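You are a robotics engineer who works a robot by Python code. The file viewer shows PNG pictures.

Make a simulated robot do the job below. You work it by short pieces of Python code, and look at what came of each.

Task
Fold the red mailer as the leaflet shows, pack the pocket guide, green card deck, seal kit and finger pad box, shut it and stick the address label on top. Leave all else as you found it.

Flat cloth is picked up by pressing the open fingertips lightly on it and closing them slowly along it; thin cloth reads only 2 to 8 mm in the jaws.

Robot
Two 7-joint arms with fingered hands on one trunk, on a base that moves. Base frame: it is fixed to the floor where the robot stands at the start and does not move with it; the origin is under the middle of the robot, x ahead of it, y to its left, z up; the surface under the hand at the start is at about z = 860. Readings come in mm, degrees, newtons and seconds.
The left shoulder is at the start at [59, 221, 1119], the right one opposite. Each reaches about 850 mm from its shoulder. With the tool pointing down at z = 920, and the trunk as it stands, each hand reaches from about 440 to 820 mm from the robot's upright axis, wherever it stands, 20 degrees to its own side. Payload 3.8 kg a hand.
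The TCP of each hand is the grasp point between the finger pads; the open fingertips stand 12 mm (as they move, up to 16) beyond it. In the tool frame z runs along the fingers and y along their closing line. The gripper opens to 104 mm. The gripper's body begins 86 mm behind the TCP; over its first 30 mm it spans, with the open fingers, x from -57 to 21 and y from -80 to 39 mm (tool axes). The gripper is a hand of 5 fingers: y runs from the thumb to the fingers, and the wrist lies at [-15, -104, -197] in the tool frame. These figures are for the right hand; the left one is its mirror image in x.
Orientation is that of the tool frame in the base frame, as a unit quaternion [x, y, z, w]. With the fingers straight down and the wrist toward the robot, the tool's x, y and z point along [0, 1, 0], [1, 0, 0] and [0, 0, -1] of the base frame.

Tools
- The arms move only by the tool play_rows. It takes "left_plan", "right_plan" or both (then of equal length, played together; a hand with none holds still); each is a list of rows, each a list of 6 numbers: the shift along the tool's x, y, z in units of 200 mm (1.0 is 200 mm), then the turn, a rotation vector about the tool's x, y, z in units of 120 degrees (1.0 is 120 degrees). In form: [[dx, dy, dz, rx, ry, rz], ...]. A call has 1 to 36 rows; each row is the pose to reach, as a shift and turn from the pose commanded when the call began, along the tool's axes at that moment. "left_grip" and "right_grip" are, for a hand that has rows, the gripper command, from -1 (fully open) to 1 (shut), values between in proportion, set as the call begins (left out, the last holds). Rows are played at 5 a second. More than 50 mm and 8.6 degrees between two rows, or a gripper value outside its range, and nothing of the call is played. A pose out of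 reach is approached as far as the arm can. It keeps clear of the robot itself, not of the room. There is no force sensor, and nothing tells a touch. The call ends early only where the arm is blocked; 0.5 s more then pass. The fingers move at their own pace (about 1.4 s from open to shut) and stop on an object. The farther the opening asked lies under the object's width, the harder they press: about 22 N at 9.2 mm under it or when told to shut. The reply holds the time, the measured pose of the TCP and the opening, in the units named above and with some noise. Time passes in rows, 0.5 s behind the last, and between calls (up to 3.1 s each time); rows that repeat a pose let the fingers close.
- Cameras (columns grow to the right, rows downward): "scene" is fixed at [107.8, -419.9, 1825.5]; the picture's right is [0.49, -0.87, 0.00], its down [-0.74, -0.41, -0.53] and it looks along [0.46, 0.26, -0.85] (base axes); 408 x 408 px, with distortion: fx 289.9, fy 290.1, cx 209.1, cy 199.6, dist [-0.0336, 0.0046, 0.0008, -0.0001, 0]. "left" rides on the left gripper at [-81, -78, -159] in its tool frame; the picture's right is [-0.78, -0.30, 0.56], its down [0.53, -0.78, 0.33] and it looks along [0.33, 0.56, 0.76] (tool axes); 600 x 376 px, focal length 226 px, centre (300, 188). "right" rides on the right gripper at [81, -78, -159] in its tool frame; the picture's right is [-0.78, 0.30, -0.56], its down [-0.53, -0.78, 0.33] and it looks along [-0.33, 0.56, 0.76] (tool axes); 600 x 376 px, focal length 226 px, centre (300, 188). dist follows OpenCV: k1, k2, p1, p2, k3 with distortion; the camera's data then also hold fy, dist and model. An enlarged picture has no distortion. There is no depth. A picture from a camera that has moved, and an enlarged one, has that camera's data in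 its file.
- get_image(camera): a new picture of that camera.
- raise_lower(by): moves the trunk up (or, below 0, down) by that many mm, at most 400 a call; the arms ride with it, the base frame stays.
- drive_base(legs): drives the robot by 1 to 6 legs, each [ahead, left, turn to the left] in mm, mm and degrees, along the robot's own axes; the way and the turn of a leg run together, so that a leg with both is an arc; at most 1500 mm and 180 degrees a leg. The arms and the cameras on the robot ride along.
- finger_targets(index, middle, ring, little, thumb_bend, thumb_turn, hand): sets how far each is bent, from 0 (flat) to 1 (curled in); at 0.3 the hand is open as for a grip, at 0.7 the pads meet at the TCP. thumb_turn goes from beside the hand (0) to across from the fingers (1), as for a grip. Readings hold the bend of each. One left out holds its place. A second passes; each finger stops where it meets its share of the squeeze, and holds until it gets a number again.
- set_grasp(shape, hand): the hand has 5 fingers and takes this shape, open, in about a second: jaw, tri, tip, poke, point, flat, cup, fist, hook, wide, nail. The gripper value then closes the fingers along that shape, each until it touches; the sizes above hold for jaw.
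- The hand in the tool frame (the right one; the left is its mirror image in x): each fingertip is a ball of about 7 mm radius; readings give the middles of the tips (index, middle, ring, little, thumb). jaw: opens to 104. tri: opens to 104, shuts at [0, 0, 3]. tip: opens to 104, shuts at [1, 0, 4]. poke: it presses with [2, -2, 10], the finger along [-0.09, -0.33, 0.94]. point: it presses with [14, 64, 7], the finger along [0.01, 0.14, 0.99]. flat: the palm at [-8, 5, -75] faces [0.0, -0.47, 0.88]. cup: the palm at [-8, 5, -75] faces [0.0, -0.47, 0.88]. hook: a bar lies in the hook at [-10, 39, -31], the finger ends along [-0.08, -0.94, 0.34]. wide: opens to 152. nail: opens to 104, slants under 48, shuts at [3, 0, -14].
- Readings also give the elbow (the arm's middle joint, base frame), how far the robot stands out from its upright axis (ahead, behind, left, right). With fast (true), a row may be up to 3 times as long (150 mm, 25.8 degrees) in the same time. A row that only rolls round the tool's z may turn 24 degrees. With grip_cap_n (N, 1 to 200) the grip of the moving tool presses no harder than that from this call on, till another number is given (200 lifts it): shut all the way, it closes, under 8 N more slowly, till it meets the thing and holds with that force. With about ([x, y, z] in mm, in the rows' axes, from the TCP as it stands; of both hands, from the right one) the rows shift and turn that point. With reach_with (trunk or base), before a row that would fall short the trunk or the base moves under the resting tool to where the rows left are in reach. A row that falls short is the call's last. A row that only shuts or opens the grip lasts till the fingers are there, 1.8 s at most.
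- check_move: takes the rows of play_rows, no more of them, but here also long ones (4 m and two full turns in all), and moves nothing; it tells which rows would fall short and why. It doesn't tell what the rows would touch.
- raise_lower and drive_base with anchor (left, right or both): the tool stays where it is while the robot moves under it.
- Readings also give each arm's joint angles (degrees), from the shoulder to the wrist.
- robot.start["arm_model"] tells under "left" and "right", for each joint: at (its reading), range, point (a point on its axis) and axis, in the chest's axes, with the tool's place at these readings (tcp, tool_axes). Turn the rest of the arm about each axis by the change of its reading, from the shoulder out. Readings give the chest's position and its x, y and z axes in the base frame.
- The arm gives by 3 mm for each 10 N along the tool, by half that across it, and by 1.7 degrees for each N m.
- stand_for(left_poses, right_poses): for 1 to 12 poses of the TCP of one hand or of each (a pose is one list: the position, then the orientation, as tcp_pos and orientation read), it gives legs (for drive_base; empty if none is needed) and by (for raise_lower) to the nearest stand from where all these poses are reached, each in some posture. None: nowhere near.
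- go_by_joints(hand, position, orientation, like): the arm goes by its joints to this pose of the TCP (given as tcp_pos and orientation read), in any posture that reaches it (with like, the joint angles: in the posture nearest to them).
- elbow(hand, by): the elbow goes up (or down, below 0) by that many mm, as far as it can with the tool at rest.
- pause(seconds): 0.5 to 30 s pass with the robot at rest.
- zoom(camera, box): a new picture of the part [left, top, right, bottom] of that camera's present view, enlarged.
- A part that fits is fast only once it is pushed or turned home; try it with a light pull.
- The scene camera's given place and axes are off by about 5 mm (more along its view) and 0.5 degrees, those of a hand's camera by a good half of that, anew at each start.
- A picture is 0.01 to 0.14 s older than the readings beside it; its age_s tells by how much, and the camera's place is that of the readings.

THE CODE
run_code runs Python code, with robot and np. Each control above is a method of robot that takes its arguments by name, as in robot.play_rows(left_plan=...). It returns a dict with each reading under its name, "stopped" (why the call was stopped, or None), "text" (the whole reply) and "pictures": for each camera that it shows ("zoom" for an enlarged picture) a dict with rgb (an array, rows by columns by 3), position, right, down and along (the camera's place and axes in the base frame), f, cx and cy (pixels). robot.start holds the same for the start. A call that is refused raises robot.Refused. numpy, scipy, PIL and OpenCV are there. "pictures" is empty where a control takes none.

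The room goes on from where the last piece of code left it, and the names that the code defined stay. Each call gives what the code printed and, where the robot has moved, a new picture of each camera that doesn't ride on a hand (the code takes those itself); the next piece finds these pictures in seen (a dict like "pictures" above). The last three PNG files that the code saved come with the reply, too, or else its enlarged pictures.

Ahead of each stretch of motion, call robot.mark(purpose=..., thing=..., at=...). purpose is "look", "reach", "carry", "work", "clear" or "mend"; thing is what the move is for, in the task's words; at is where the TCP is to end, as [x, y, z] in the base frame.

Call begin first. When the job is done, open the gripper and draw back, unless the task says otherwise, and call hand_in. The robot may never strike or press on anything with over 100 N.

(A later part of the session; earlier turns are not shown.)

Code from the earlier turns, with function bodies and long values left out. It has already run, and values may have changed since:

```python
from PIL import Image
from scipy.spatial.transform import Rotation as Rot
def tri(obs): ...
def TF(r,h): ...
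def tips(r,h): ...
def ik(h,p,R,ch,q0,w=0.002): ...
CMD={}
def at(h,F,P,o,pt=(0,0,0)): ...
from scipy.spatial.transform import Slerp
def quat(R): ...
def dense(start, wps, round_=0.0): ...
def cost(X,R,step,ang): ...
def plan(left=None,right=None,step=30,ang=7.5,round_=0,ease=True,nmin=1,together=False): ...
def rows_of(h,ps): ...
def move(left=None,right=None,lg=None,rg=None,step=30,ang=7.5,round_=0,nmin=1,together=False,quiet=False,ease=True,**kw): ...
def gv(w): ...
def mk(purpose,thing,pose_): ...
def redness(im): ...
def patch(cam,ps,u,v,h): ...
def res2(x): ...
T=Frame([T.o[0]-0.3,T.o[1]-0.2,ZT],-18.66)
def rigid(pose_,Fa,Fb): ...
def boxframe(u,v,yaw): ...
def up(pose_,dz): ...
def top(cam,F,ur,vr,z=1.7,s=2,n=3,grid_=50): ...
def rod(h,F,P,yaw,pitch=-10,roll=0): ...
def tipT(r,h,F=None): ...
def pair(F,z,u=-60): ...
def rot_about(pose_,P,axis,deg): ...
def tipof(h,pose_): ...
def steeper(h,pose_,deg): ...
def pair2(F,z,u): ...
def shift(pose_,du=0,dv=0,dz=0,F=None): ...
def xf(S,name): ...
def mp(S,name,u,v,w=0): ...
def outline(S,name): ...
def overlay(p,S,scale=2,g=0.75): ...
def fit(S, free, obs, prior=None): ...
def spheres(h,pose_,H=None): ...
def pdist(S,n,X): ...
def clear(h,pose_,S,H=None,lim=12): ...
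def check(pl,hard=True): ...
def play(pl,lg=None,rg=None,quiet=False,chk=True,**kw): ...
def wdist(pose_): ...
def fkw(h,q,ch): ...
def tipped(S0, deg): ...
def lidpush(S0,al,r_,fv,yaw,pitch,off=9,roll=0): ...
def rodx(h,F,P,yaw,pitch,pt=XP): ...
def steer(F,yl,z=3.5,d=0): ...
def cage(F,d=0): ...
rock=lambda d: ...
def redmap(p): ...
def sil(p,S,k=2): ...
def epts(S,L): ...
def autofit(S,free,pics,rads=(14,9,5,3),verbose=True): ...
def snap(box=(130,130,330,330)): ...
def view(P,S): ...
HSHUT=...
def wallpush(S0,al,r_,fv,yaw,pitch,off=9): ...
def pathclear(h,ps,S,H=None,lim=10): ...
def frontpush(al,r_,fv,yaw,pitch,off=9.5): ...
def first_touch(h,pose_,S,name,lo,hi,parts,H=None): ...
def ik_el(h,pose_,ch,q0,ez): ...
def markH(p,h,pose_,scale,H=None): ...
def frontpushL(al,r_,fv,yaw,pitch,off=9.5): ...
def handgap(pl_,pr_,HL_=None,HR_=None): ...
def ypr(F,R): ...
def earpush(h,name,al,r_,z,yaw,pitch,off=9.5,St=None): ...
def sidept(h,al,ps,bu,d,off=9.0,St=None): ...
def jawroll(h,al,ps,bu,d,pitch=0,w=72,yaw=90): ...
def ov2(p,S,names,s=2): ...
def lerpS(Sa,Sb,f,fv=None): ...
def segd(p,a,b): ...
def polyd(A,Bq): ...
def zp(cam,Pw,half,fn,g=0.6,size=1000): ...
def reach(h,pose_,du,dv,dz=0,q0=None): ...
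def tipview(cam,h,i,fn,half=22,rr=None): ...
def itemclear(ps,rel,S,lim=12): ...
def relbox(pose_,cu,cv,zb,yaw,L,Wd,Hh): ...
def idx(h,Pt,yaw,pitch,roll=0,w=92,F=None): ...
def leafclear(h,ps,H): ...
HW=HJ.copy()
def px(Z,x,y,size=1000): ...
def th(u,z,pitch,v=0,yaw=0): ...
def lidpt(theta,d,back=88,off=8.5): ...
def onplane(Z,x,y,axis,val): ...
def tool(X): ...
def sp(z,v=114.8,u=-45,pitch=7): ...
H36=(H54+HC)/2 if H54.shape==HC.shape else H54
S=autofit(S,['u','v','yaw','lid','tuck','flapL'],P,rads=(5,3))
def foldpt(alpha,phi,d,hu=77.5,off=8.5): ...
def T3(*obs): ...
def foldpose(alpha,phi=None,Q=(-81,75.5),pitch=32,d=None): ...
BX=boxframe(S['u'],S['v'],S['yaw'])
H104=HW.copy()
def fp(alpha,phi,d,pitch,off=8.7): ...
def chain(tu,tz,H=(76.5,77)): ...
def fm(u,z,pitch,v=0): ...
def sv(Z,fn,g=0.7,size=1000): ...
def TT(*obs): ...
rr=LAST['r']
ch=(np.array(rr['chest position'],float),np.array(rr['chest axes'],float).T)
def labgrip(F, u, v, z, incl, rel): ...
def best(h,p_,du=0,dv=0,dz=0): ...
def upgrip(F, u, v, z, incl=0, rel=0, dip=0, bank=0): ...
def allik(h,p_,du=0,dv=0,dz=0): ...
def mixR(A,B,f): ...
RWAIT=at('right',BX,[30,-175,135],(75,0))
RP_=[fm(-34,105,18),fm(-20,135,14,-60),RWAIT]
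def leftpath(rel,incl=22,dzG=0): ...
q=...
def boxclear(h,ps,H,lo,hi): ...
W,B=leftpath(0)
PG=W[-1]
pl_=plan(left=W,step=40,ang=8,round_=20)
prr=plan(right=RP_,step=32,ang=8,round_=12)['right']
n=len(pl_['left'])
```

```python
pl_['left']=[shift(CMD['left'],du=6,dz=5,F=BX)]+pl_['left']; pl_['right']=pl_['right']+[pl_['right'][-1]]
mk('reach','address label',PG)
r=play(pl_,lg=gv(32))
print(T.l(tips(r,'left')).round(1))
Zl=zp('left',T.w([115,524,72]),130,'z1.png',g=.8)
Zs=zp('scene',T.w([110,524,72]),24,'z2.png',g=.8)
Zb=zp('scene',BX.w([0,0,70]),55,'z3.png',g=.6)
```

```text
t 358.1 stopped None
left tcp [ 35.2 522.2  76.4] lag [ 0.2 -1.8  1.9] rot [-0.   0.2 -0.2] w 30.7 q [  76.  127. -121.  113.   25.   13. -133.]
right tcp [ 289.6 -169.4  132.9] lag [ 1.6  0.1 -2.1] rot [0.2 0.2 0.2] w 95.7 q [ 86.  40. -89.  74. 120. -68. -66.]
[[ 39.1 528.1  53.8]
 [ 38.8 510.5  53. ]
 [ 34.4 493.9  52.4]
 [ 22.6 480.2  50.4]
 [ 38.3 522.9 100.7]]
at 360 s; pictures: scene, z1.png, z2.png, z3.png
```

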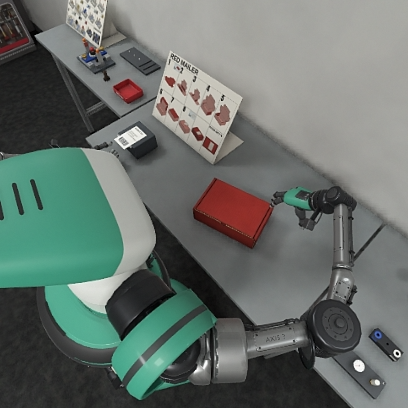

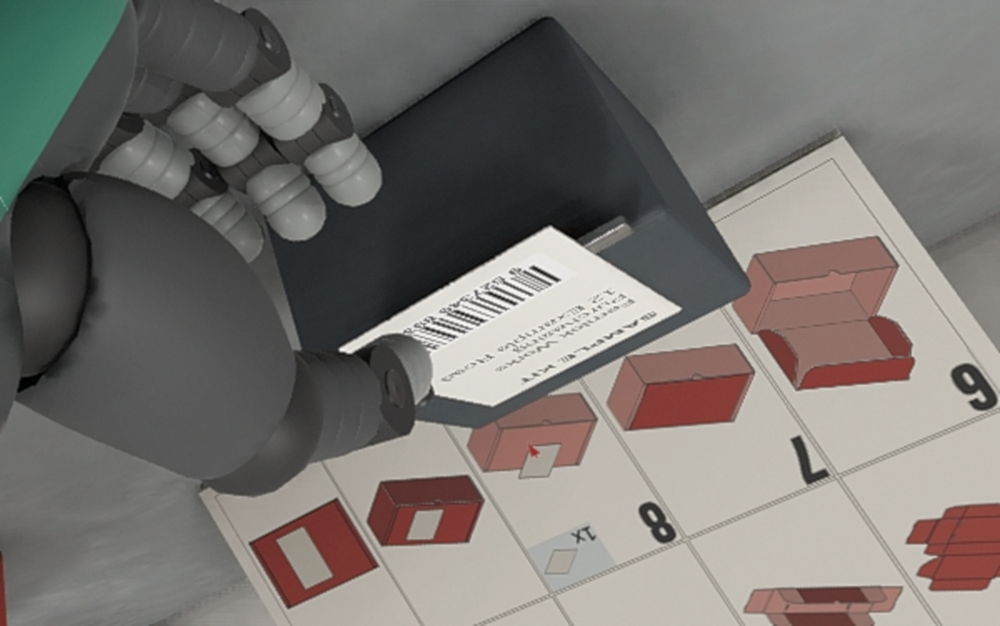

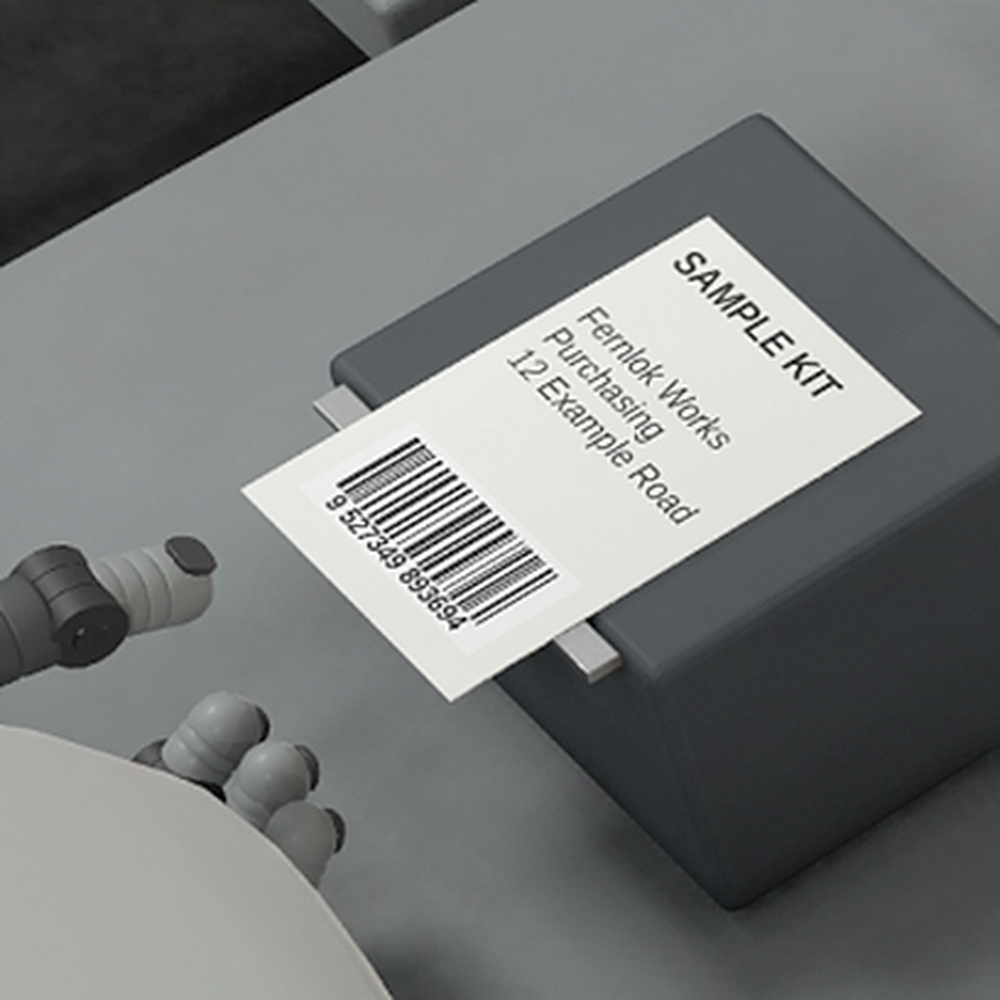

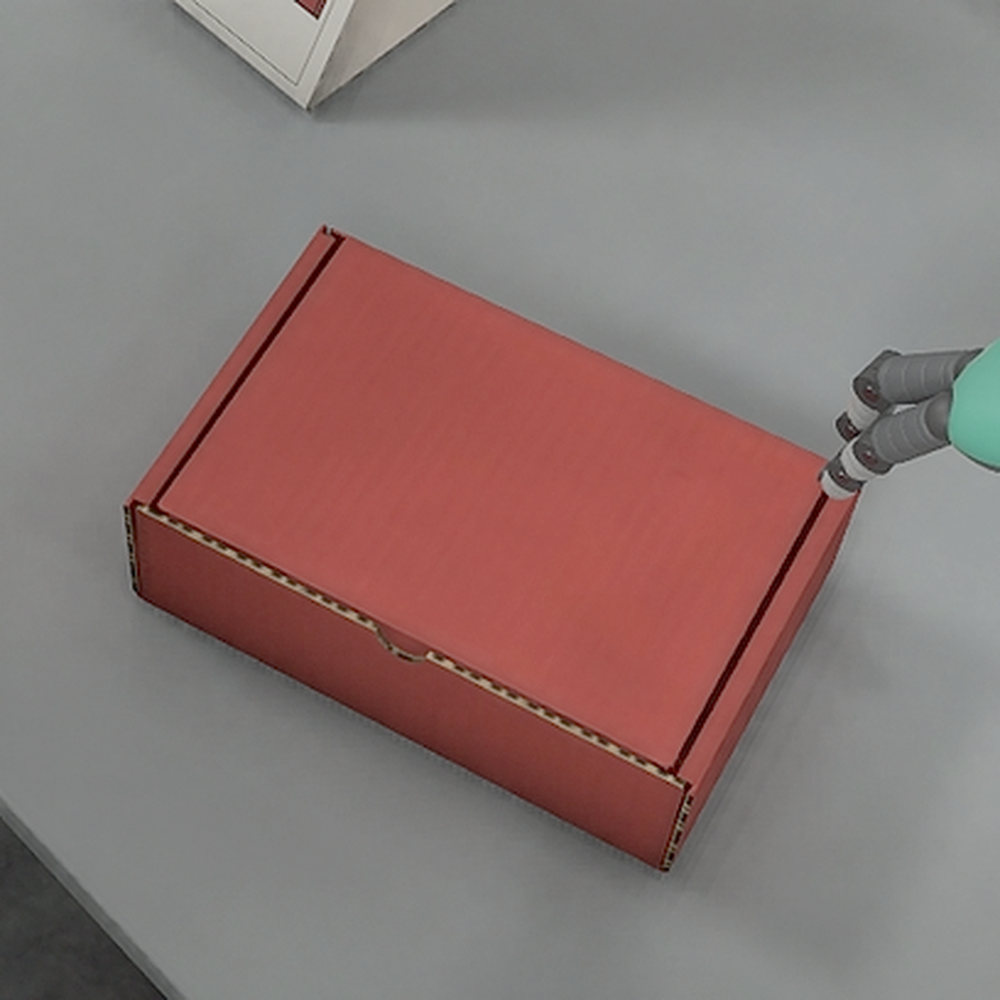

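```python
print('near left',TT((Zl,551,226),(Zs,241,489)))
print('near right',TT((Zl,339,349),(Zs,452,700)))
print('far left',TT((Zl,682,309),(Zs,709,215)))
print('far right',TT((Zl,495,407),(Zs,922,413)))
print('bar left near top',TT((Zl,627,222),(Zs,315,401)))
print('index',TT((Zl,350,175),(Zs,225,725)),'middle',TT((Zl,295,211),(Zs,277,773)),'thumb',TT((Zl,400,368),(Zs,180,582)))
```

```text
near left (array([ 71.8, 559.4,  75.1]), array([0., 0.]))
near right (array([ 75.4, 490.1,  71. ]), array([2.8, 2.8]))
far left (array([186. , 559.4,  75.2]), array([0.2, 0.2]))
far right (array([185.7, 483.5,  75.5]), array([0.6, 0.6]))
bar left near top (array([ 96.7, 571.4,  73.8]), array([0.1, 0.1]))
index (array([ 41.2, 529.4,  52.2]), array([0.4, 0.4])) middle (array([ 42. , 511.9,  51.7]), array([0.5, 0.5])) thumb (array([ 42.9, 523.8,  97.8]), array([0., 0.]))
at 360 s; pictures: none, as the robot has not moved
```

```python
G=upgrip(T,77.5,522,75,0,0)
mk('reach','address label',G)
r=move(left=[G],step=18,quiet=True)
print(T.l(tips(r,'left')).round(1))
r=play({'left':[G]},lg=1,grip_cap_n=16)
print(T.l(tips(r,'left')).round(1),r['left_bend'])
Zl=zp('left',T.w([100,524,72]),110,'z1.png',g=.8)
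Zs=zp('scene',T.w([110,524,72]),24,'z2.png',g=.8)
```

```text
[[ 80.9 527.4  53.2]
 [ 80.6 509.8  52.4]
 [ 76.3 493.2  51.8]
 [ 64.5 479.5  49.8]
 [ 80.1 522.2 100.1]]
t 363.0 stopped None
left tcp [ 77.5 521.5  76.3] lag [-0.  -0.5  1.3] rot [-0.   0.2 -0.1] w 0.2 q [  77.  121. -119.  111.   26.    9. -131.]
right tcp [ 289.7 -169.   133.1] lag [ 1.6  0.5 -1.9] rot [0.2 0.2 0.2] w 95.7 q [ 86.  40. -89.  74. 120. -68. -66.]
[[ 81.6 527.4  71.2]
 [ 82.  509.8  72.4]
 [ 78.6 493.4  73. ]
 [ 65.8 478.2  72.6]
 [ 80.5 521.4  83.6]] [0.7, 0.71, 0.71, 0.71, 0.7, 1.0]
at 364 s; pictures: scene, z1.png, z2.png
```

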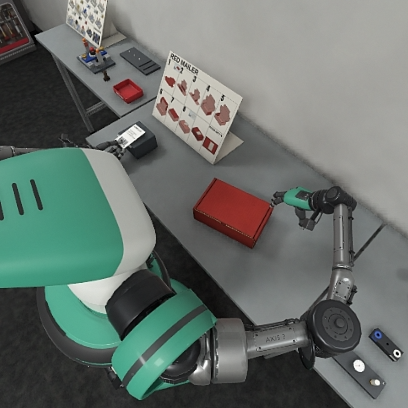

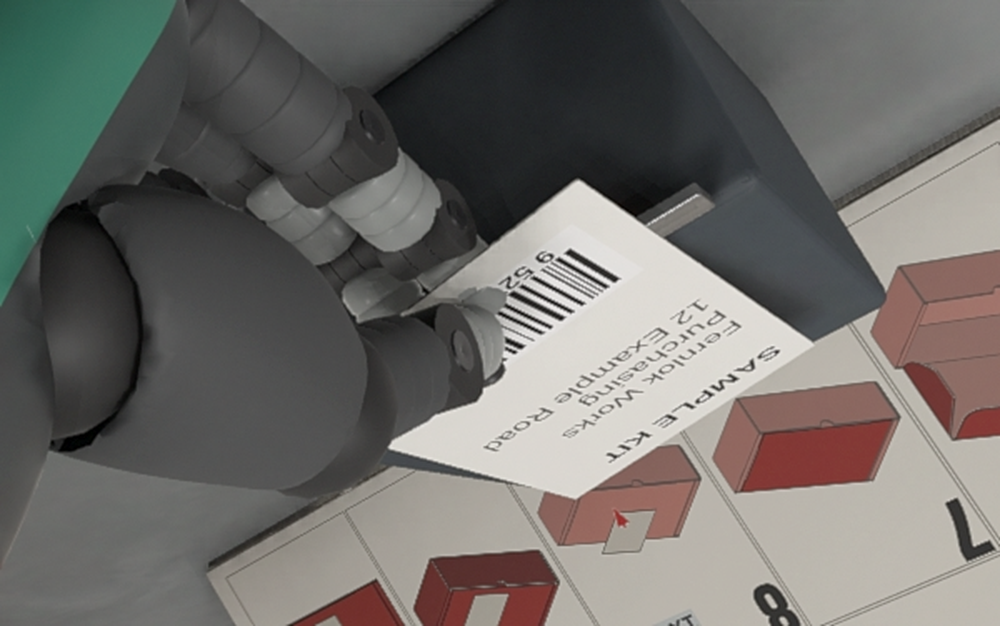

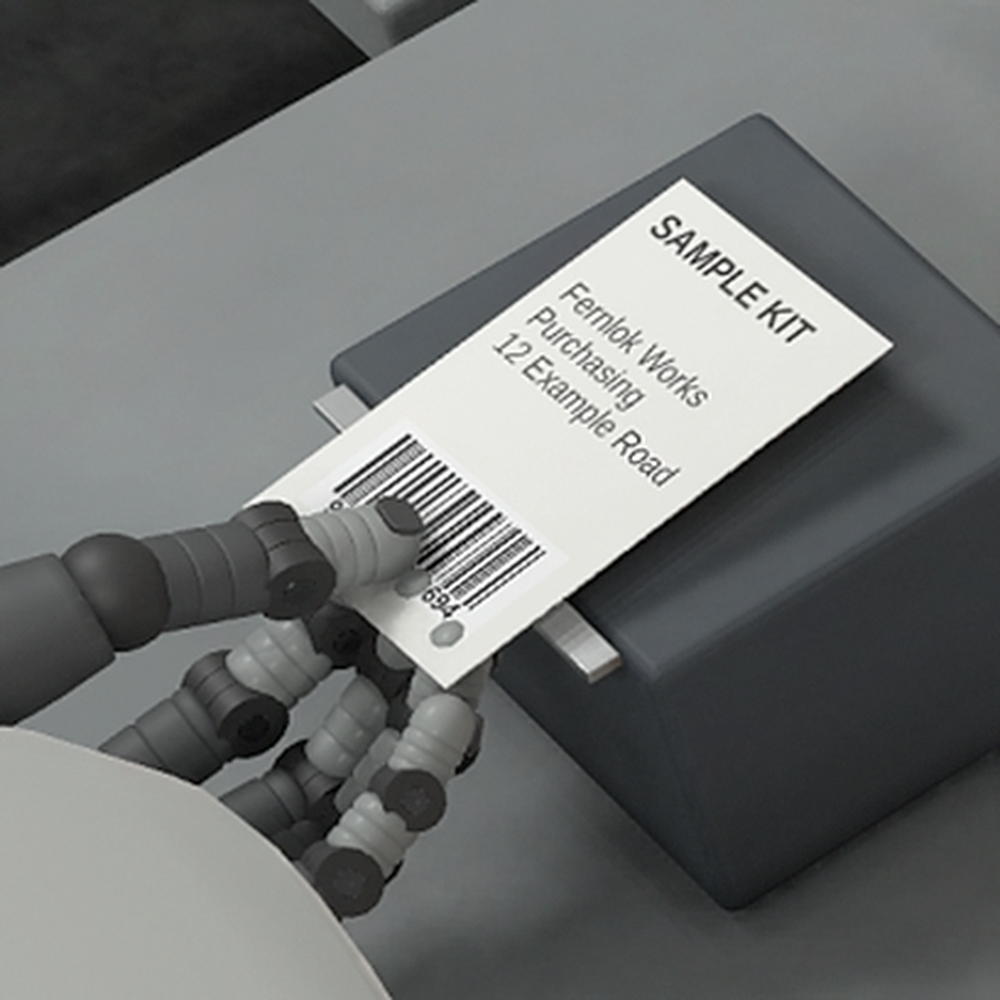

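```python
def tw(*obs): return tri([(Z,*px(Z,x,y)) for Z,x,y in obs])[0]
FLc=tw((Zl,813,343),(Zs,683,177)); FRc=tw((Zl,575,498),(Zs,894,345)); NLc=tw((Zl,578,179),(Zs,243,503))
print(T.l(FLc).round(1),T.l(FRc).round(1),T.l(NLc).round(1),np.linalg.norm(FLc-FRc).round(1),np.linalg.norm(FLc-NLc).round(1))
def labframe(FLc,FRc,NLc):
    ex=(FLc-NLc)/np.linalg.norm(FLc-NLc); ey=FLc-FRc; ey-=ex*(ey@ex); ey/=np.linalg.norm(ey); R=np.c_[ex,ey,np.cross(ex,ey)]
    return (FLc+FRc)/2-57.2*ex,R
cL,RLb=labframe(FLc,FRc,NLc); print('label ypr',Rot.from_matrix(T.R.T@RLb).as_euler('ZYX',degrees=True).round(1))
ph,Rh=TF(r,'left'); REL=(Rh.T@(cL-ph),Rh.T@RLb); print(REL[0].round(1))
for nm,(x,y),z in (('BL wall',(323,227),77.5),('FL wall',(127,503),77.5),('FR wall',(693,797),77.5),('FR bottom',(667,871),1),('FL bottom',(135,592),1),('lid FL',(160,507),78),('lid FR',(672,772),78),('lid BL',(345,236),78)):
    print(nm,onplane(Zb,x,y,2,z).round(1))
```

```text
[184.5 563.3  82.6] [185.5 488.   89.5] [ 71.1 559.3  71.9] 75.7 114.0
label ypr [ 2.1 -5.4 -5.3]
[-2.2 -4.6 50.6]
BL wall [ 73.9 123.4  77.5]
FL wall [-79.3 122.   77.5]
FR wall [ -77.7 -122.    77.5]
FR bottom [ -75.8 -120.9    1. ]
FL bottom [-78.5 123.4   1. ]
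lid FL [-74.4 109.8  78. ]
lid FR [ -73. -111.   78.]
lid BL [ 74.3 113.   78. ]
at 364 s; pictures: none, as the robot has not moved
```

```python
def labpose(gap,theta,rel,u=57.3,v=-19.4,yaw=0.3,zl=78.5):
    R=BX.R@Rot.from_euler('ZY',[yaw,theta],degrees=True).as_matrix()
    c=BX.w([u,v,zl+gap])-57.2*R[:,0]
    Rh=R@rel[1].T; return c-Rh@rel[0],Rh
HOV=labpose(14,20,REL)
print(BX.l(HOV[0]).round(1),clear('left',labpose(0,20,REL),S,HSHUT,lim=25))
B=[shift(G,du=-12,dz=22),shift(G,du=8,dv=-70,dz=58),(T.w([170,330,138]),mixR(G[1],HOV[1],.2)),(T.w([205,180,145]),mixR(G[1],HOV[1],.5)),(T.w([190,30,152]),mixR(G[1],HOV[1],.9)),HOV]
pc=plan(left=B,step=34,ang=6,round_=20)
print(len(pc['left']),check(pc,hard=False))
def labpts(p_,rel):
    c=p_[0]+p_[1]@rel[0]; R=p_[1]@rel[1]; return np.array([c+R@np.array([a,b,0]) for a in (-57,0,57) for b in (-38,38)])
print('disp',boxclear('left',pc['left'],HSHUT,[96,463,0],[213,579,75]),'leaf',leafclear('left',pc['left'],HSHUT),pathclear('left',pc['left'],S,HSHUT,lim=25))
for p_ in pc['left']:
    L=T.l(labpts(p_,REL)); print(T.l(p_[0]).round(),'label umax',L[:,0].max().round(),'zmin',L[:,2].min().round(),handgap(p_,CMD['right'],HSHUT,H104))
```

```text
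[-44.1 -20.3 129.8] {'front': (19.1, 12), 'lid': (18.0, 11), 'tuck': (18.5, 12)}
20 True
disp 18.6 leaf 145 {}
[ 69. 520.  93.] label umax 177.0 zmin 88.0 613.0
[ 73. 494. 111.] label umax 182.0 zmin 107.0 586.0
[ 82. 466. 126.] label umax 190.0 zmin 121.0 555.0
[ 96. 437. 134.] label umax 205.0 zmin 129.0 523.0
[115. 410. 135.] label umax 224.0 zmin 131.0 490.0
[134. 382. 136.] label umax 244.0 zmin 132.0 458.0
[153. 355. 137.] label umax 263.0 zmin 133.0 426.0
[169. 326. 138.] label umax 280.0 zmin 135.0 393.0
[178. 294. 140.] label umax 289.0 zmin 134.0 360.0
[186. 262. 141.] label umax 297.0 zmin 132.0 326.0
[193. 230. 143.] label umax 305.0 zmin 131.0 293.0
[201. 197. 144.] label umax 313.0 zmin 129.0 260.0
[203. 164. 146.] label umax 315.0 zmin 127.0 227.0
[200. 131. 147.] label umax 312.0 zmin 125.0 198.0
[197.  98. 149.] label umax 308.0 zmin 123.0 169.0
[194.  65. 150.] label umax 304.0 zmin 121.0 143.0
[190.  32. 151.] label umax 299.0 zmin 117.0 120.0
[183.   1. 143.] label umax 292.0 zmin 108.0 105.0
[176. -30. 134.] label umax 284.0 zmin 97.0 97.0
[173. -43. 130.] label umax 280.0 zmin 93.0 96.0
at 366 s; pictures: scene
```

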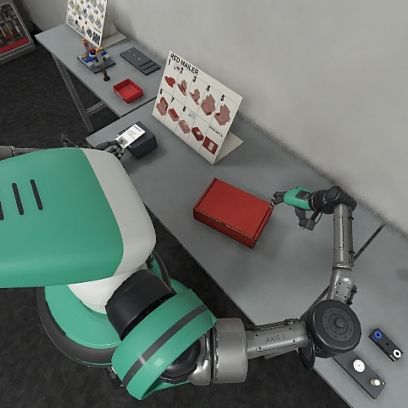

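```python
HOV=labpose(24,15,REL)
B=[shift(G,du=-12,dz=22),shift(G,du=8,dv=-70,dz=58),(T.w([170,330,138]),mixR(G[1],HOV[1],.2)),(T.w([205,180,145]),mixR(G[1],HOV[1],.5)),(T.w([190,30,148]),mixR(G[1],HOV[1],.9)),HOV]
pc=plan(left=B,step=34,ang=6,round_=20)
mk('carry','address label',HOV)
r=play(pc)
ph,Rh=TF(r,'left'); c_=ph+Rh@REL[0]
Zl=zp('left',c_,140,'z1.png',g=.8)
Zr=zp('right',c_,130,'z2.png',g=.8)
Zs=zp('scene',BX.w([0,-20,90]),40,'z3.png',g=.8)
```

```text
t 370.8 stopped None
left tcp [168.1 -43.6 130.1] lag [-1.8 -0.2 -0.8] rot [0.1 0.1 0. ] w 0.2 q [  89.   13. -102.  114.   54.  -98.  -66.]
right tcp [ 289.7 -169.1  133.2] lag [ 1.7  0.4 -1.8] rot [0.1 0.  0.2] w 95.7 q [ 86.  40. -89.  74. 120. -68. -66.]
at 373 s; pictures: scene, z1.png, z2.png, z3.png
```

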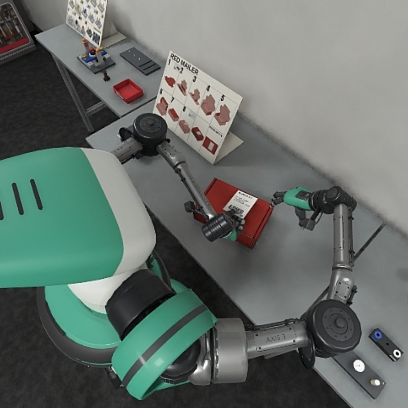

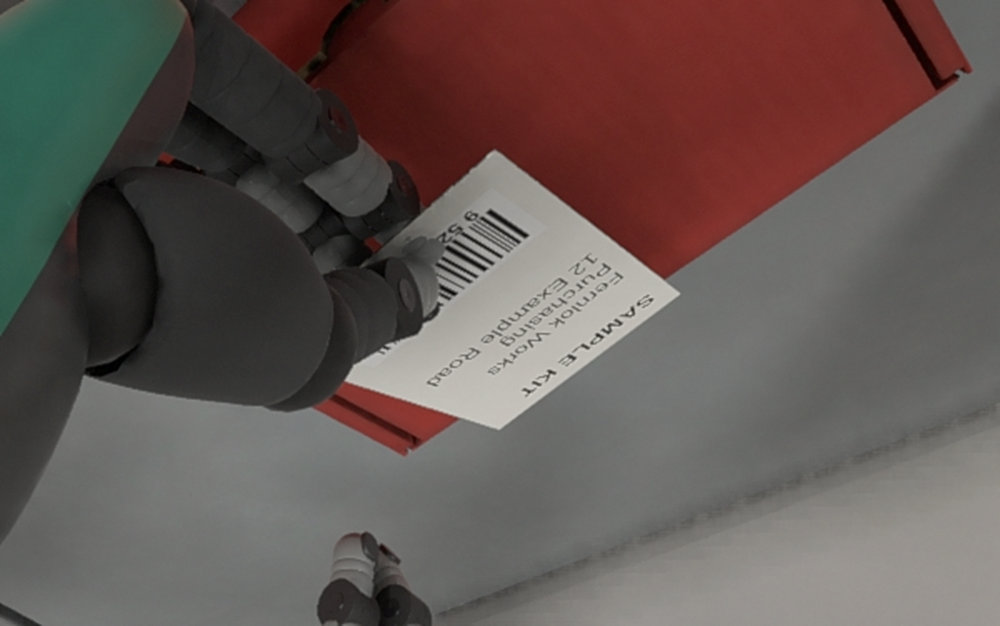

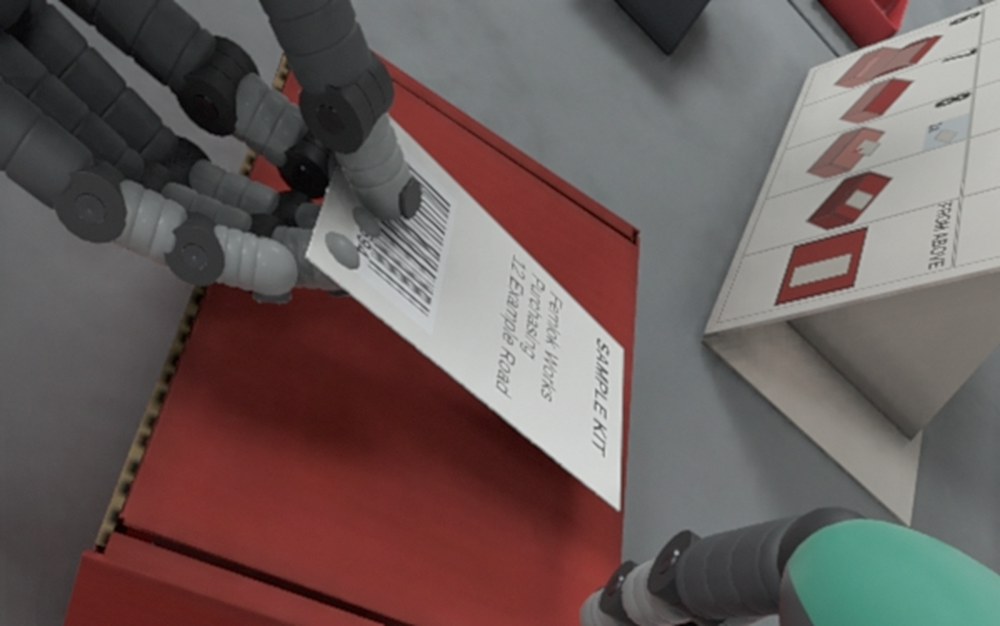

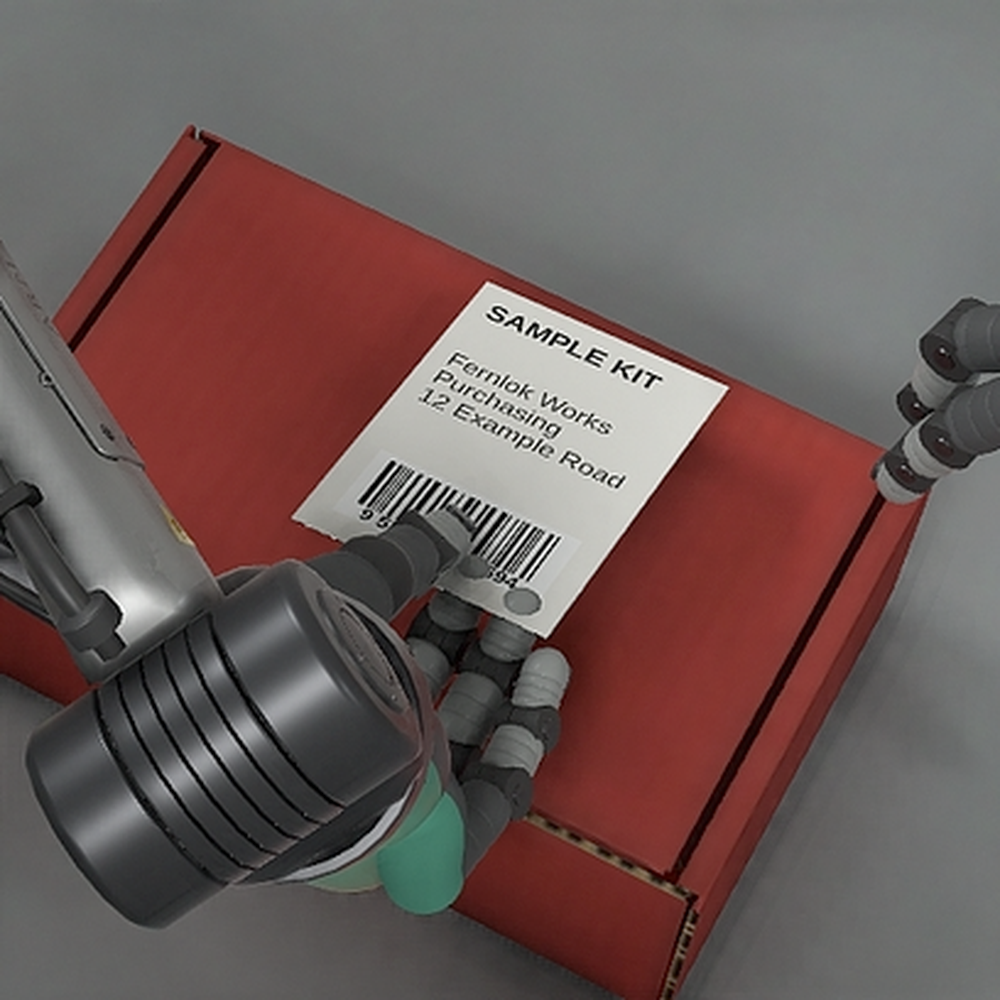

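```python
def twe(*obs):
    X,e=tri([(Z,*px(Z,x,y)) for Z,x,y in obs]); print('   ',BX.l(X).round(1),np.round(e,1)); return X
FLc=twe((Zl,681,293),(Zr,623,348),(Zs,487,281)); FRc=twe((Zl,499,430),(Zr,620,511),(Zs,729,385))
NLc=twe((Zl,495,150),(Zs,292,519)); NRc=twe((Zr,304,255),(Zs,545,639))
print('box'); b1=twe((Zl,972,71),(Zs,191,125)); b2=twe((Zr,84,551),(Zs,699,897))
b3=twe((Zl,405,456),(Zs,924,492))
print(onplane(Zs,191,125,2,77.5).round(1),onplane(Zs,699,897,2,77.5).round(1),onplane(Zl,405,456,2,77.5).round(1),onplane(Zl,972,71,2,77.5).round(1))
C4=np.array([FLc,FRc,NLc,NRc]); cL=C4.mean(0)
ex=(FLc+FRc-NLc-NRc); ex/=np.linalg.norm(ex); ey=(FLc+NLc-FRc-NRc); ey-=ex*(ey@ex); ey/=np.linalg.norm(ey); RLb=np.c_[ex,ey,np.cross(ex,ey)]
print(BX.l(cL).round(1),Rot.from_matrix(BX.R.T@RLb).as_euler('ZYX',degrees=True).round(1))
print('elbow',T.l(np.array(r['left_elbow'])).round())
```

```text
[ 55.4  15.7 101.5] [0.9 0.9 1.2]
    [ 55.5 -60.6 107.2] [0.3 0.7 0.7]
    [-53.6  17.6 126.2] [0.1 0.1]
    [-56.7 -58.9 136.2] [0.6 0.6]
box
    [ 76.9 126.1  75.3] [1.4 1.4]
    [ -77.1 -121.6   82.2] [1.8 1.8]
    [  74.8 -118.    76.3] [2.9 2.9]
[ 75.2 123.8  77.5] [ -73.6 -119.9   77.5] [  77.2 -116.8   77.5] [ 74.8 126.8  77.5]
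[  0.1 -21.5 117.8] [-0.9 13.6 -5.6]
elbow [ 70. 218. 358.]
at 373 s; pictures: none, as the robot has not moved
```

```python
RLb2=BX.R@Rot.from_euler('ZYX',[-0.9,13.6,-3.8],degrees=True).as_matrix()
ph,Rh=CMD['left']   # relative to the commanded pose, so the arm's steady offset is taken out
REL2=(Rh.T@(cL+np.array([0,0,-1.0])-ph),Rh.T@RLb2)
DOWN=labpose(-0.5,16,REL2)
print(BX.l(DOWN[0]).round(1),clear('left',DOWN,S,HSHUT,lim=25))
ftR=np.array(r['right_fingertips']); print(ftR)
def pin(u,v,z,yaw=80,pitch=-5,roll=0,k=0):
    pt=ftR[0] if k==0 else (ftR[0]+ftR[1])/2
    return at('right',BX,[u,v,z],(yaw,pitch,roll),pt)
for roll in (-10,10):
    p_=pin(50,-20,87,roll=roll); print(roll,BX.l(ftR@p_[1].T+p_[0]).round(1).tolist(),handgap(DOWN,p_,HSHUT,H104))
```

```text
[-44.2 -19.6 109.8] {'front': (9.9, 12), 'lid': (9.4, 12), 'tuck': (9.4, 12)}
[[  8.8  59.    1.6]
 [ -8.7  58.6   3.6]
 [-24.3  -5.8 -54.8]
 [-37.5  -8.3 -62. ]
 [ -0.3 -59.5   1.9]]
-10 [[50.0, -20.0, 87.0], [67.2, -23.6, 88.1], [61.2, -82.5, 153.6], [72.4, -86.4, 163.2], [36.6, -137.5, 98.5]] 63.0
10 [[50.0, -20.0, 87.0], [66.5, -23.5, 82.0], [82.3, -86.3, 142.1], [96.1, -90.6, 147.1], [40.0, -138.1, 95.3]] 80.0
at 373 s; pictures: none, as the robot has not moved
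```

```python
PIN=pin(49.5,-20,87,roll=-12)
prr=plan(right=[pin(48,-60,118,roll=-8),pin(49.5,-22,104,roll=-12),pin(49.5,-20,93,roll=-12)],step=24,round_=8)['right']+[PIN]
pll=plan(left=[DOWN],step=8)['left']; n=max(len(prr),len(pll)); print(len(prr),len(pll))
pl_={'left':(pll+[pll[-1]]*n)[:n],'right':(prr+[prr[-1]]*n)[:n]}
print(check(pl_,hard=False),min(handgap(a,b,HSHUT,H104) for a,b in zip(pl_['left'],pl_['right'])))
mk('carry','address label',DOWN)
r=play(pl_)
print(BX.l(tips(r,'right'))[:2].round(1))
ph,Rh=TF(r,'left')
Zl=zp('left',BX.w([20,-20,88]),140,'z1.png',g=.8)
Zr=zp('right',BX.w([10,-20,88]),130,'z2.png',g=.8)
Zs=zp('scene',BX.w([0,-20,90]),40,'z3.png',g=.8)
```

```text
7 4
True 58.0
t 376.8 stopped None
left tcp [172.2 -42.7 109.6] lag [-0.1 -0.7 -0.2] rot [-0.1 -0.  -0.1] w 0.2 q [  87.   12. -103.  109.   56.  -97.  -68.]
right tcp [277.6 -71.8  95.6] lag [1.5 1.1 0.2] rot [ 0.5  0.1 -0.2] w 96.6 q [ 86.  33. -94.  84. 104. -52. -56.]
[[ 52.5 -20.1  85.9]
 [ 68.5 -23.   89.4]]
at 377 s; pictures: scene, z1.png, z2.png, z3.png
```

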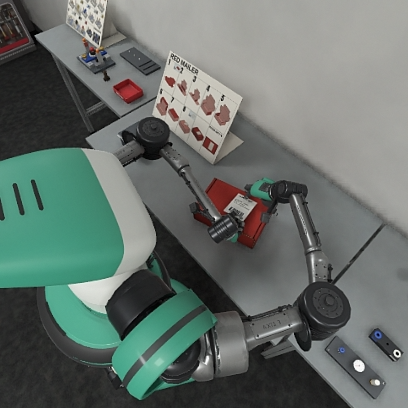

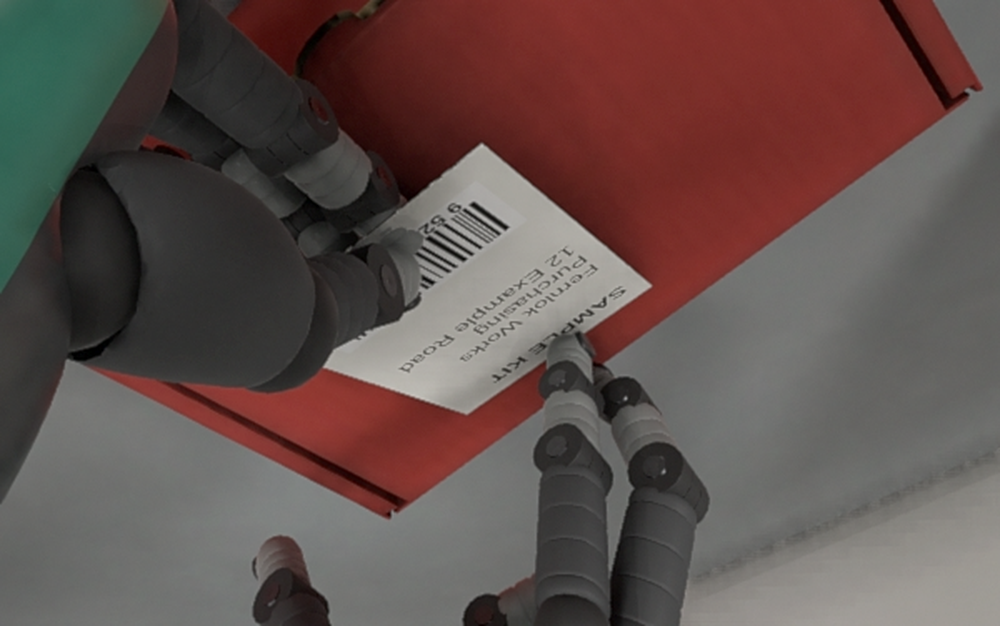

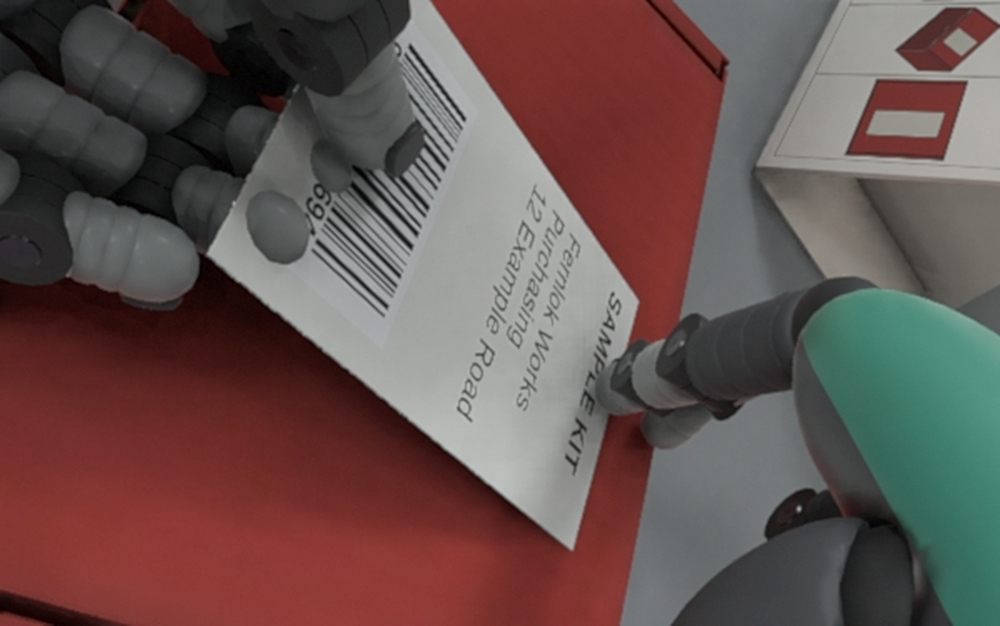

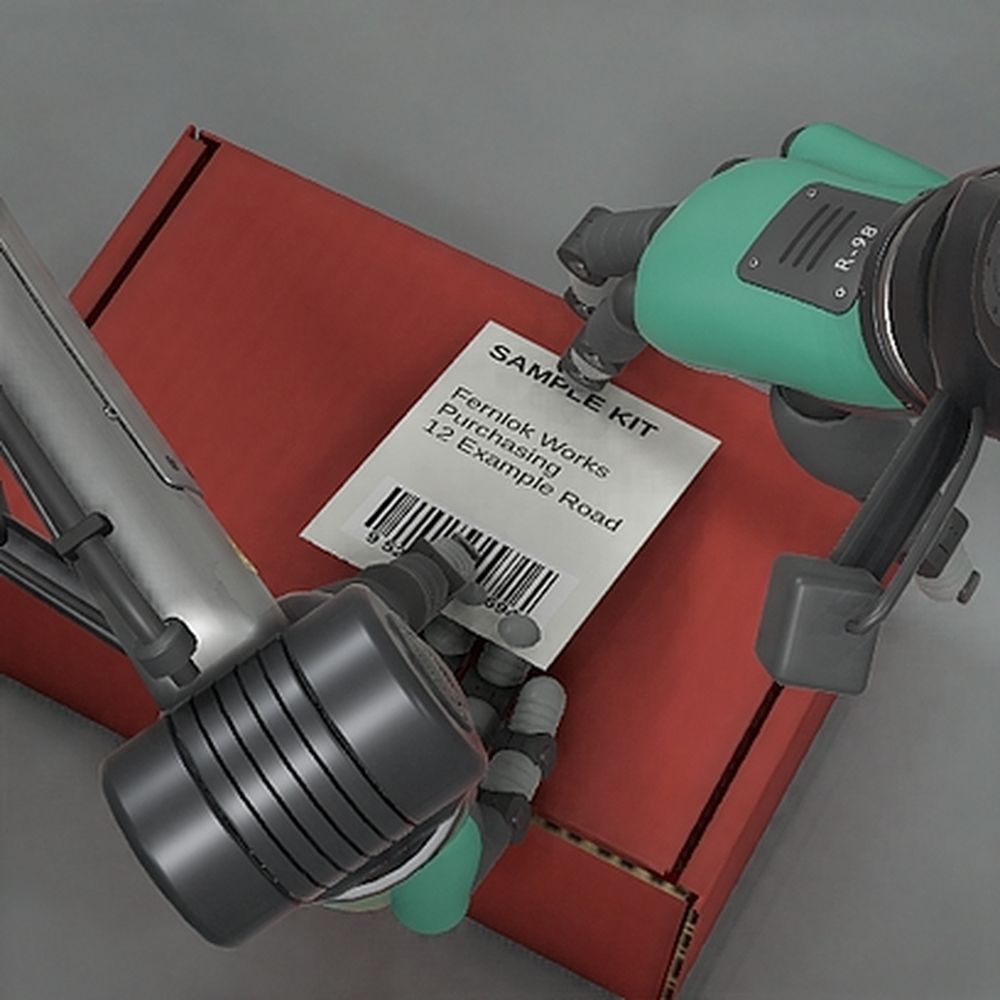

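```python
print('scene',onplane(Zs,489,320,2,78.5).round(1),onplane(Zs,720,441,2,78.5).round(1),'lid back edge',onplane(Zs,222,141,2,78.5).round(1),onplane(Zs,560,292,2,78.5).round(1))
print('left',onplane(Zl,651,286,2,78.5).round(1),onplane(Zl,467,414,2,78.5).round(1),'lid corners',onplane(Zl,946,111,2,78.5).round(1),onplane(Zl,408,504,2,78.5).round(1))
print('right',onplane(Zr,639,301,2,78.5).round(1),onplane(Zr,573,550,2,78.5).round(1),'lid back',onplane(Zr,720,80,2,78.5).round(1),onplane(Zr,622,626,2,78.5).round(1))
print(BX.l(tips(r,'left')).round(1))
```

```text
scene [58.6 13.3 78.5] [ 56.  -62.7  78.5] lid back edge [ 74.3 112.4  78.5] [77.9  0.  78.5]
left [60.2 15.3 78.5] [ 57.5 -60.3  78.5] lid corners [ 74.6 115.1  78.5] [  77.3 -105.    78.5]
right [57.5 16.  78.5] [ 54.7 -60.3  78.5] lid back [ 70.4 114.6  78.5] [ 76.2 -73.   78.5]
[[-41.4 -14.2 104.4]
 [-43.2 -30.5 104.4]
 [-45.8 -46.8 107.6]
 [-58.8 -62.1 106.9]
 [-40.1 -21.7 113.6]]
at 377 s; pictures: none, as the robot has not moved
```

```python
def nearc(Z,far,near):
    Fp=onplane(Z,*far,2,78.5); best=None
    for z in np.arange(95,125,.25):
        N=onplane(Z,*near,2,z); e=abs(np.linalg.norm(N-Fp)-114.5)
        if best is None or e<best[0]: best=(e,N)
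    return Fp,best[1]
for nm,Z,far,near in (('scene L',Zs,(489,320),(299,538)),('scene R',Zs,(720,441),(546,670)),('left L',Zl,(651,286),(483,143)),('right R',Zr,(573,550),(206,256))):
    Fp,N=nearc(Z,far,near); d=Fp-N; print(nm,Fp.round(1),N.round(1),'yaw',np.degrees(np.arctan2(d[1],d[0])).round(1))
print('scene lid L edge',onplane(Zs,222,141,2,78.5).round(1),onplane(Zs,92,328,2,78.5).round(1),'R edge',onplane(Zs,675,873,2,78.5).round(1),onplane(Zs,778,686,2,78.5).round(1))
print('left lid L edge',onplane(Zl,946,111,2,78.5).round(1),onplane(Zl,876,0,2,78.5).round(1),'R edge',onplane(Zl,408,504,2,78.5).round(1),onplane(Zl,185,386,2,78.5).round(1))
```

```text
scene L [58.6 13.3 78.5] [-50.7  16.5 112.8] yaw -1.7
scene R [ 56.  -62.7  78.5] [-52.9 -59.5 114.2] yaw -1.6
left L [60.2 15.3 78.5] [-48.9  19.2 112.8] yaw -2.0
right R [ 54.7 -60.3  78.5] [-54.7 -56.5 112. ] yaw -2.0
scene lid L edge [ 74.3 112.4  78.5] [ -3.  111.4  78.5] R edge [ -71.1 -111.4   78.5] [  -6.6 -110.8   78.5]
left lid L edge [ 74.6 115.1  78.5] [ 22.1 113.9  78.5] R edge [  77.3 -105.    78.5] [ -26.2 -106.3   78.5]
at 377 s; pictures: none, as the robot has not moved
```

```python
OUT=shift(DOWN,du=-42,dz=5,F=BX)
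pll=[DOWN,DOWN]+plan(left=[shift(DOWN,du=-20,dz=0.5,F=BX),OUT],step=8)['left']
print(len(pll),check({'left':pll},hard=False))
mk('clear','address label',OUT)
r=play({'left':pll},lg=gv(9))
Zr=zp('right',BX.w([0,-20,80]),130,'z2.png',g=.8)
Zs=zp('scene',BX.w([0,-20,90]),40,'z3.png',g=.8)
Zl=zp('left',BX.w([0,-20,80]),140,'z1.png',g=.8)
```

```text
9 True
t 380.1 stopped None
left tcp [132.1 -55.5 115. ] lag [ 0.1 -1.4  0.2] rot [ 0.1  0.  -0.1] w 8.4 q [  86.    8. -102.  113.   56. -102.  -63.]
right tcp [276.2 -70.3  94.6] lag [-0.   2.6 -0.8] rot [ 0.4  0.2 -0.1] w 95.3 q [ 86.  33. -94.  85. 104. -52. -56.]
at 382 s; pictures: scene, z2.png, z3.png, z1.png
```

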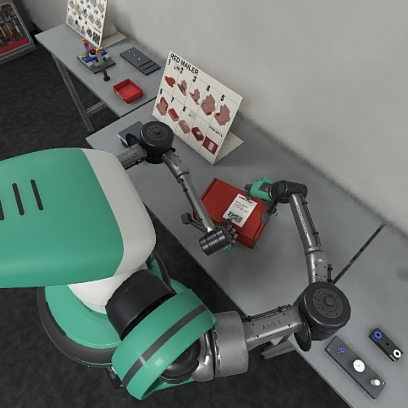

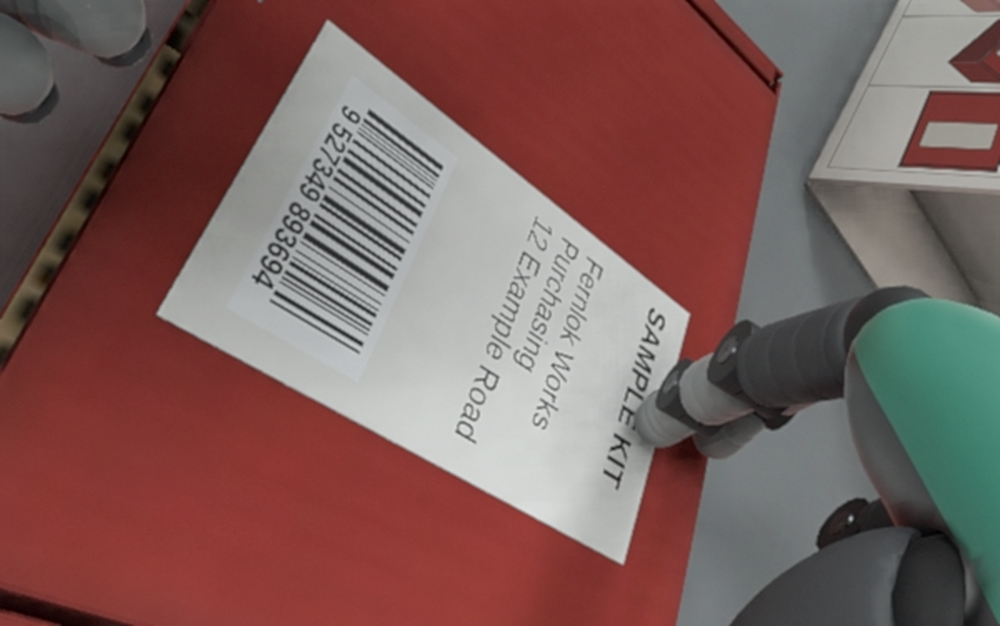

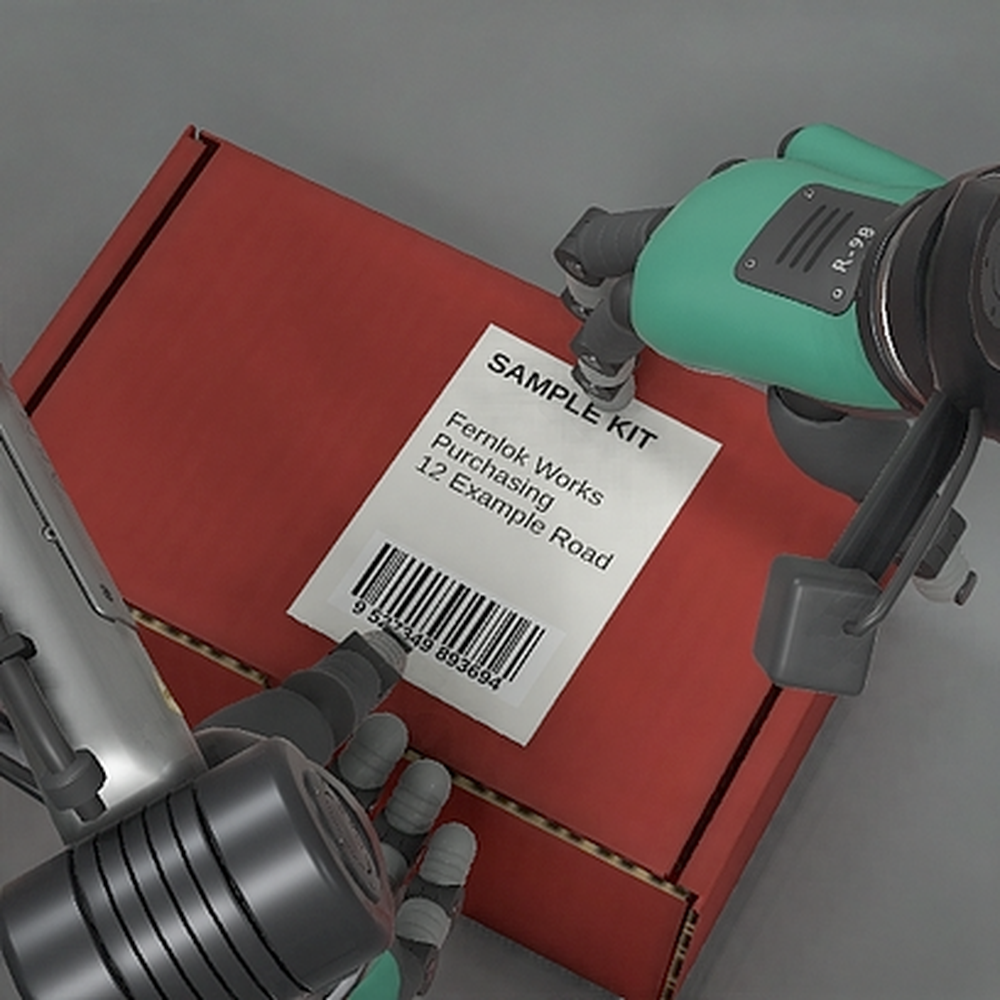

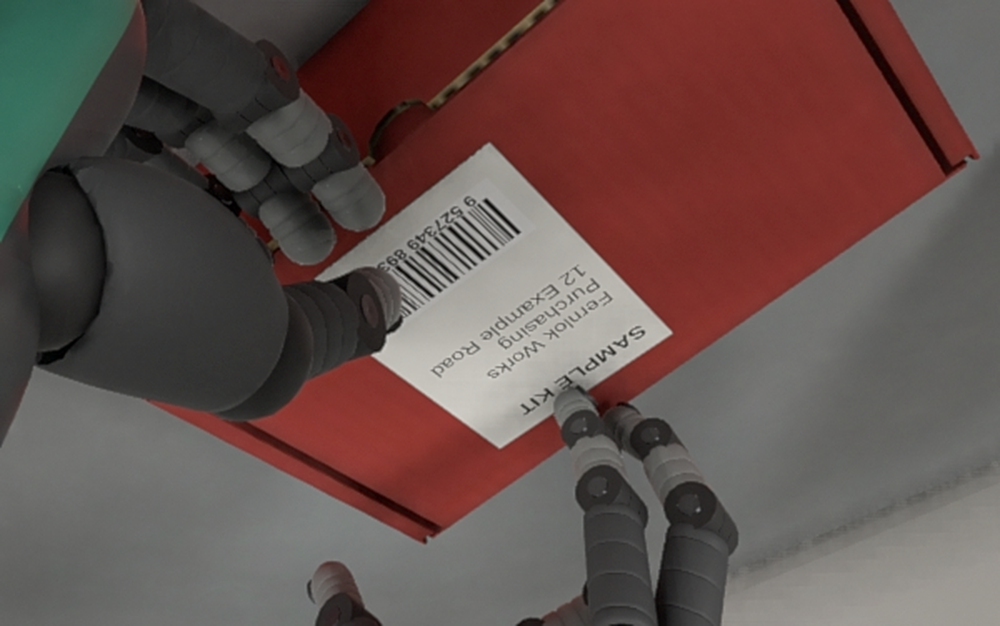

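```python
Z=zp('scene',BX.w([0,-20,78]),55,'s1.png',g=0.8)
for cam in ('left','right'):
    p=robot.get_image(camera=cam)
    im=p['pictures'][cam]['rgb']
    Image.fromarray((255*(im/255.)**0.7).astype(np.uint8)).resize((1200,752),Image.LANCZOS).save(cam+'.png')
print(p['text'][:1500])
print(ftR)
print(S)
```

```text
taken
[[  8.8  59.    1.6]
 [ -8.7  58.6   3.6]
 [-24.3  -5.8 -54.8]
 [-37.5  -8.3 -62. ]
 [ -0.3 -59.5   1.9]]
{'u': 209.0, 'v': -10.5, 'yaw': 16.7, 'back': 90, 'lid': 90, 'tuck': 90, 'flapR': 92, 'flapL': 92.2, 'earBR': 91, 'earBL': 90, 'front': 90, 'sideR': 90, 'sideL': 90, 'tilt': 0, 'z': 0, 'roll': 0, 'earFL': 90, 'innerL': 180, 'earFR': 90, 'innerR': 180}
at 385 s; pictures: s1.png, left.png, right.png
```

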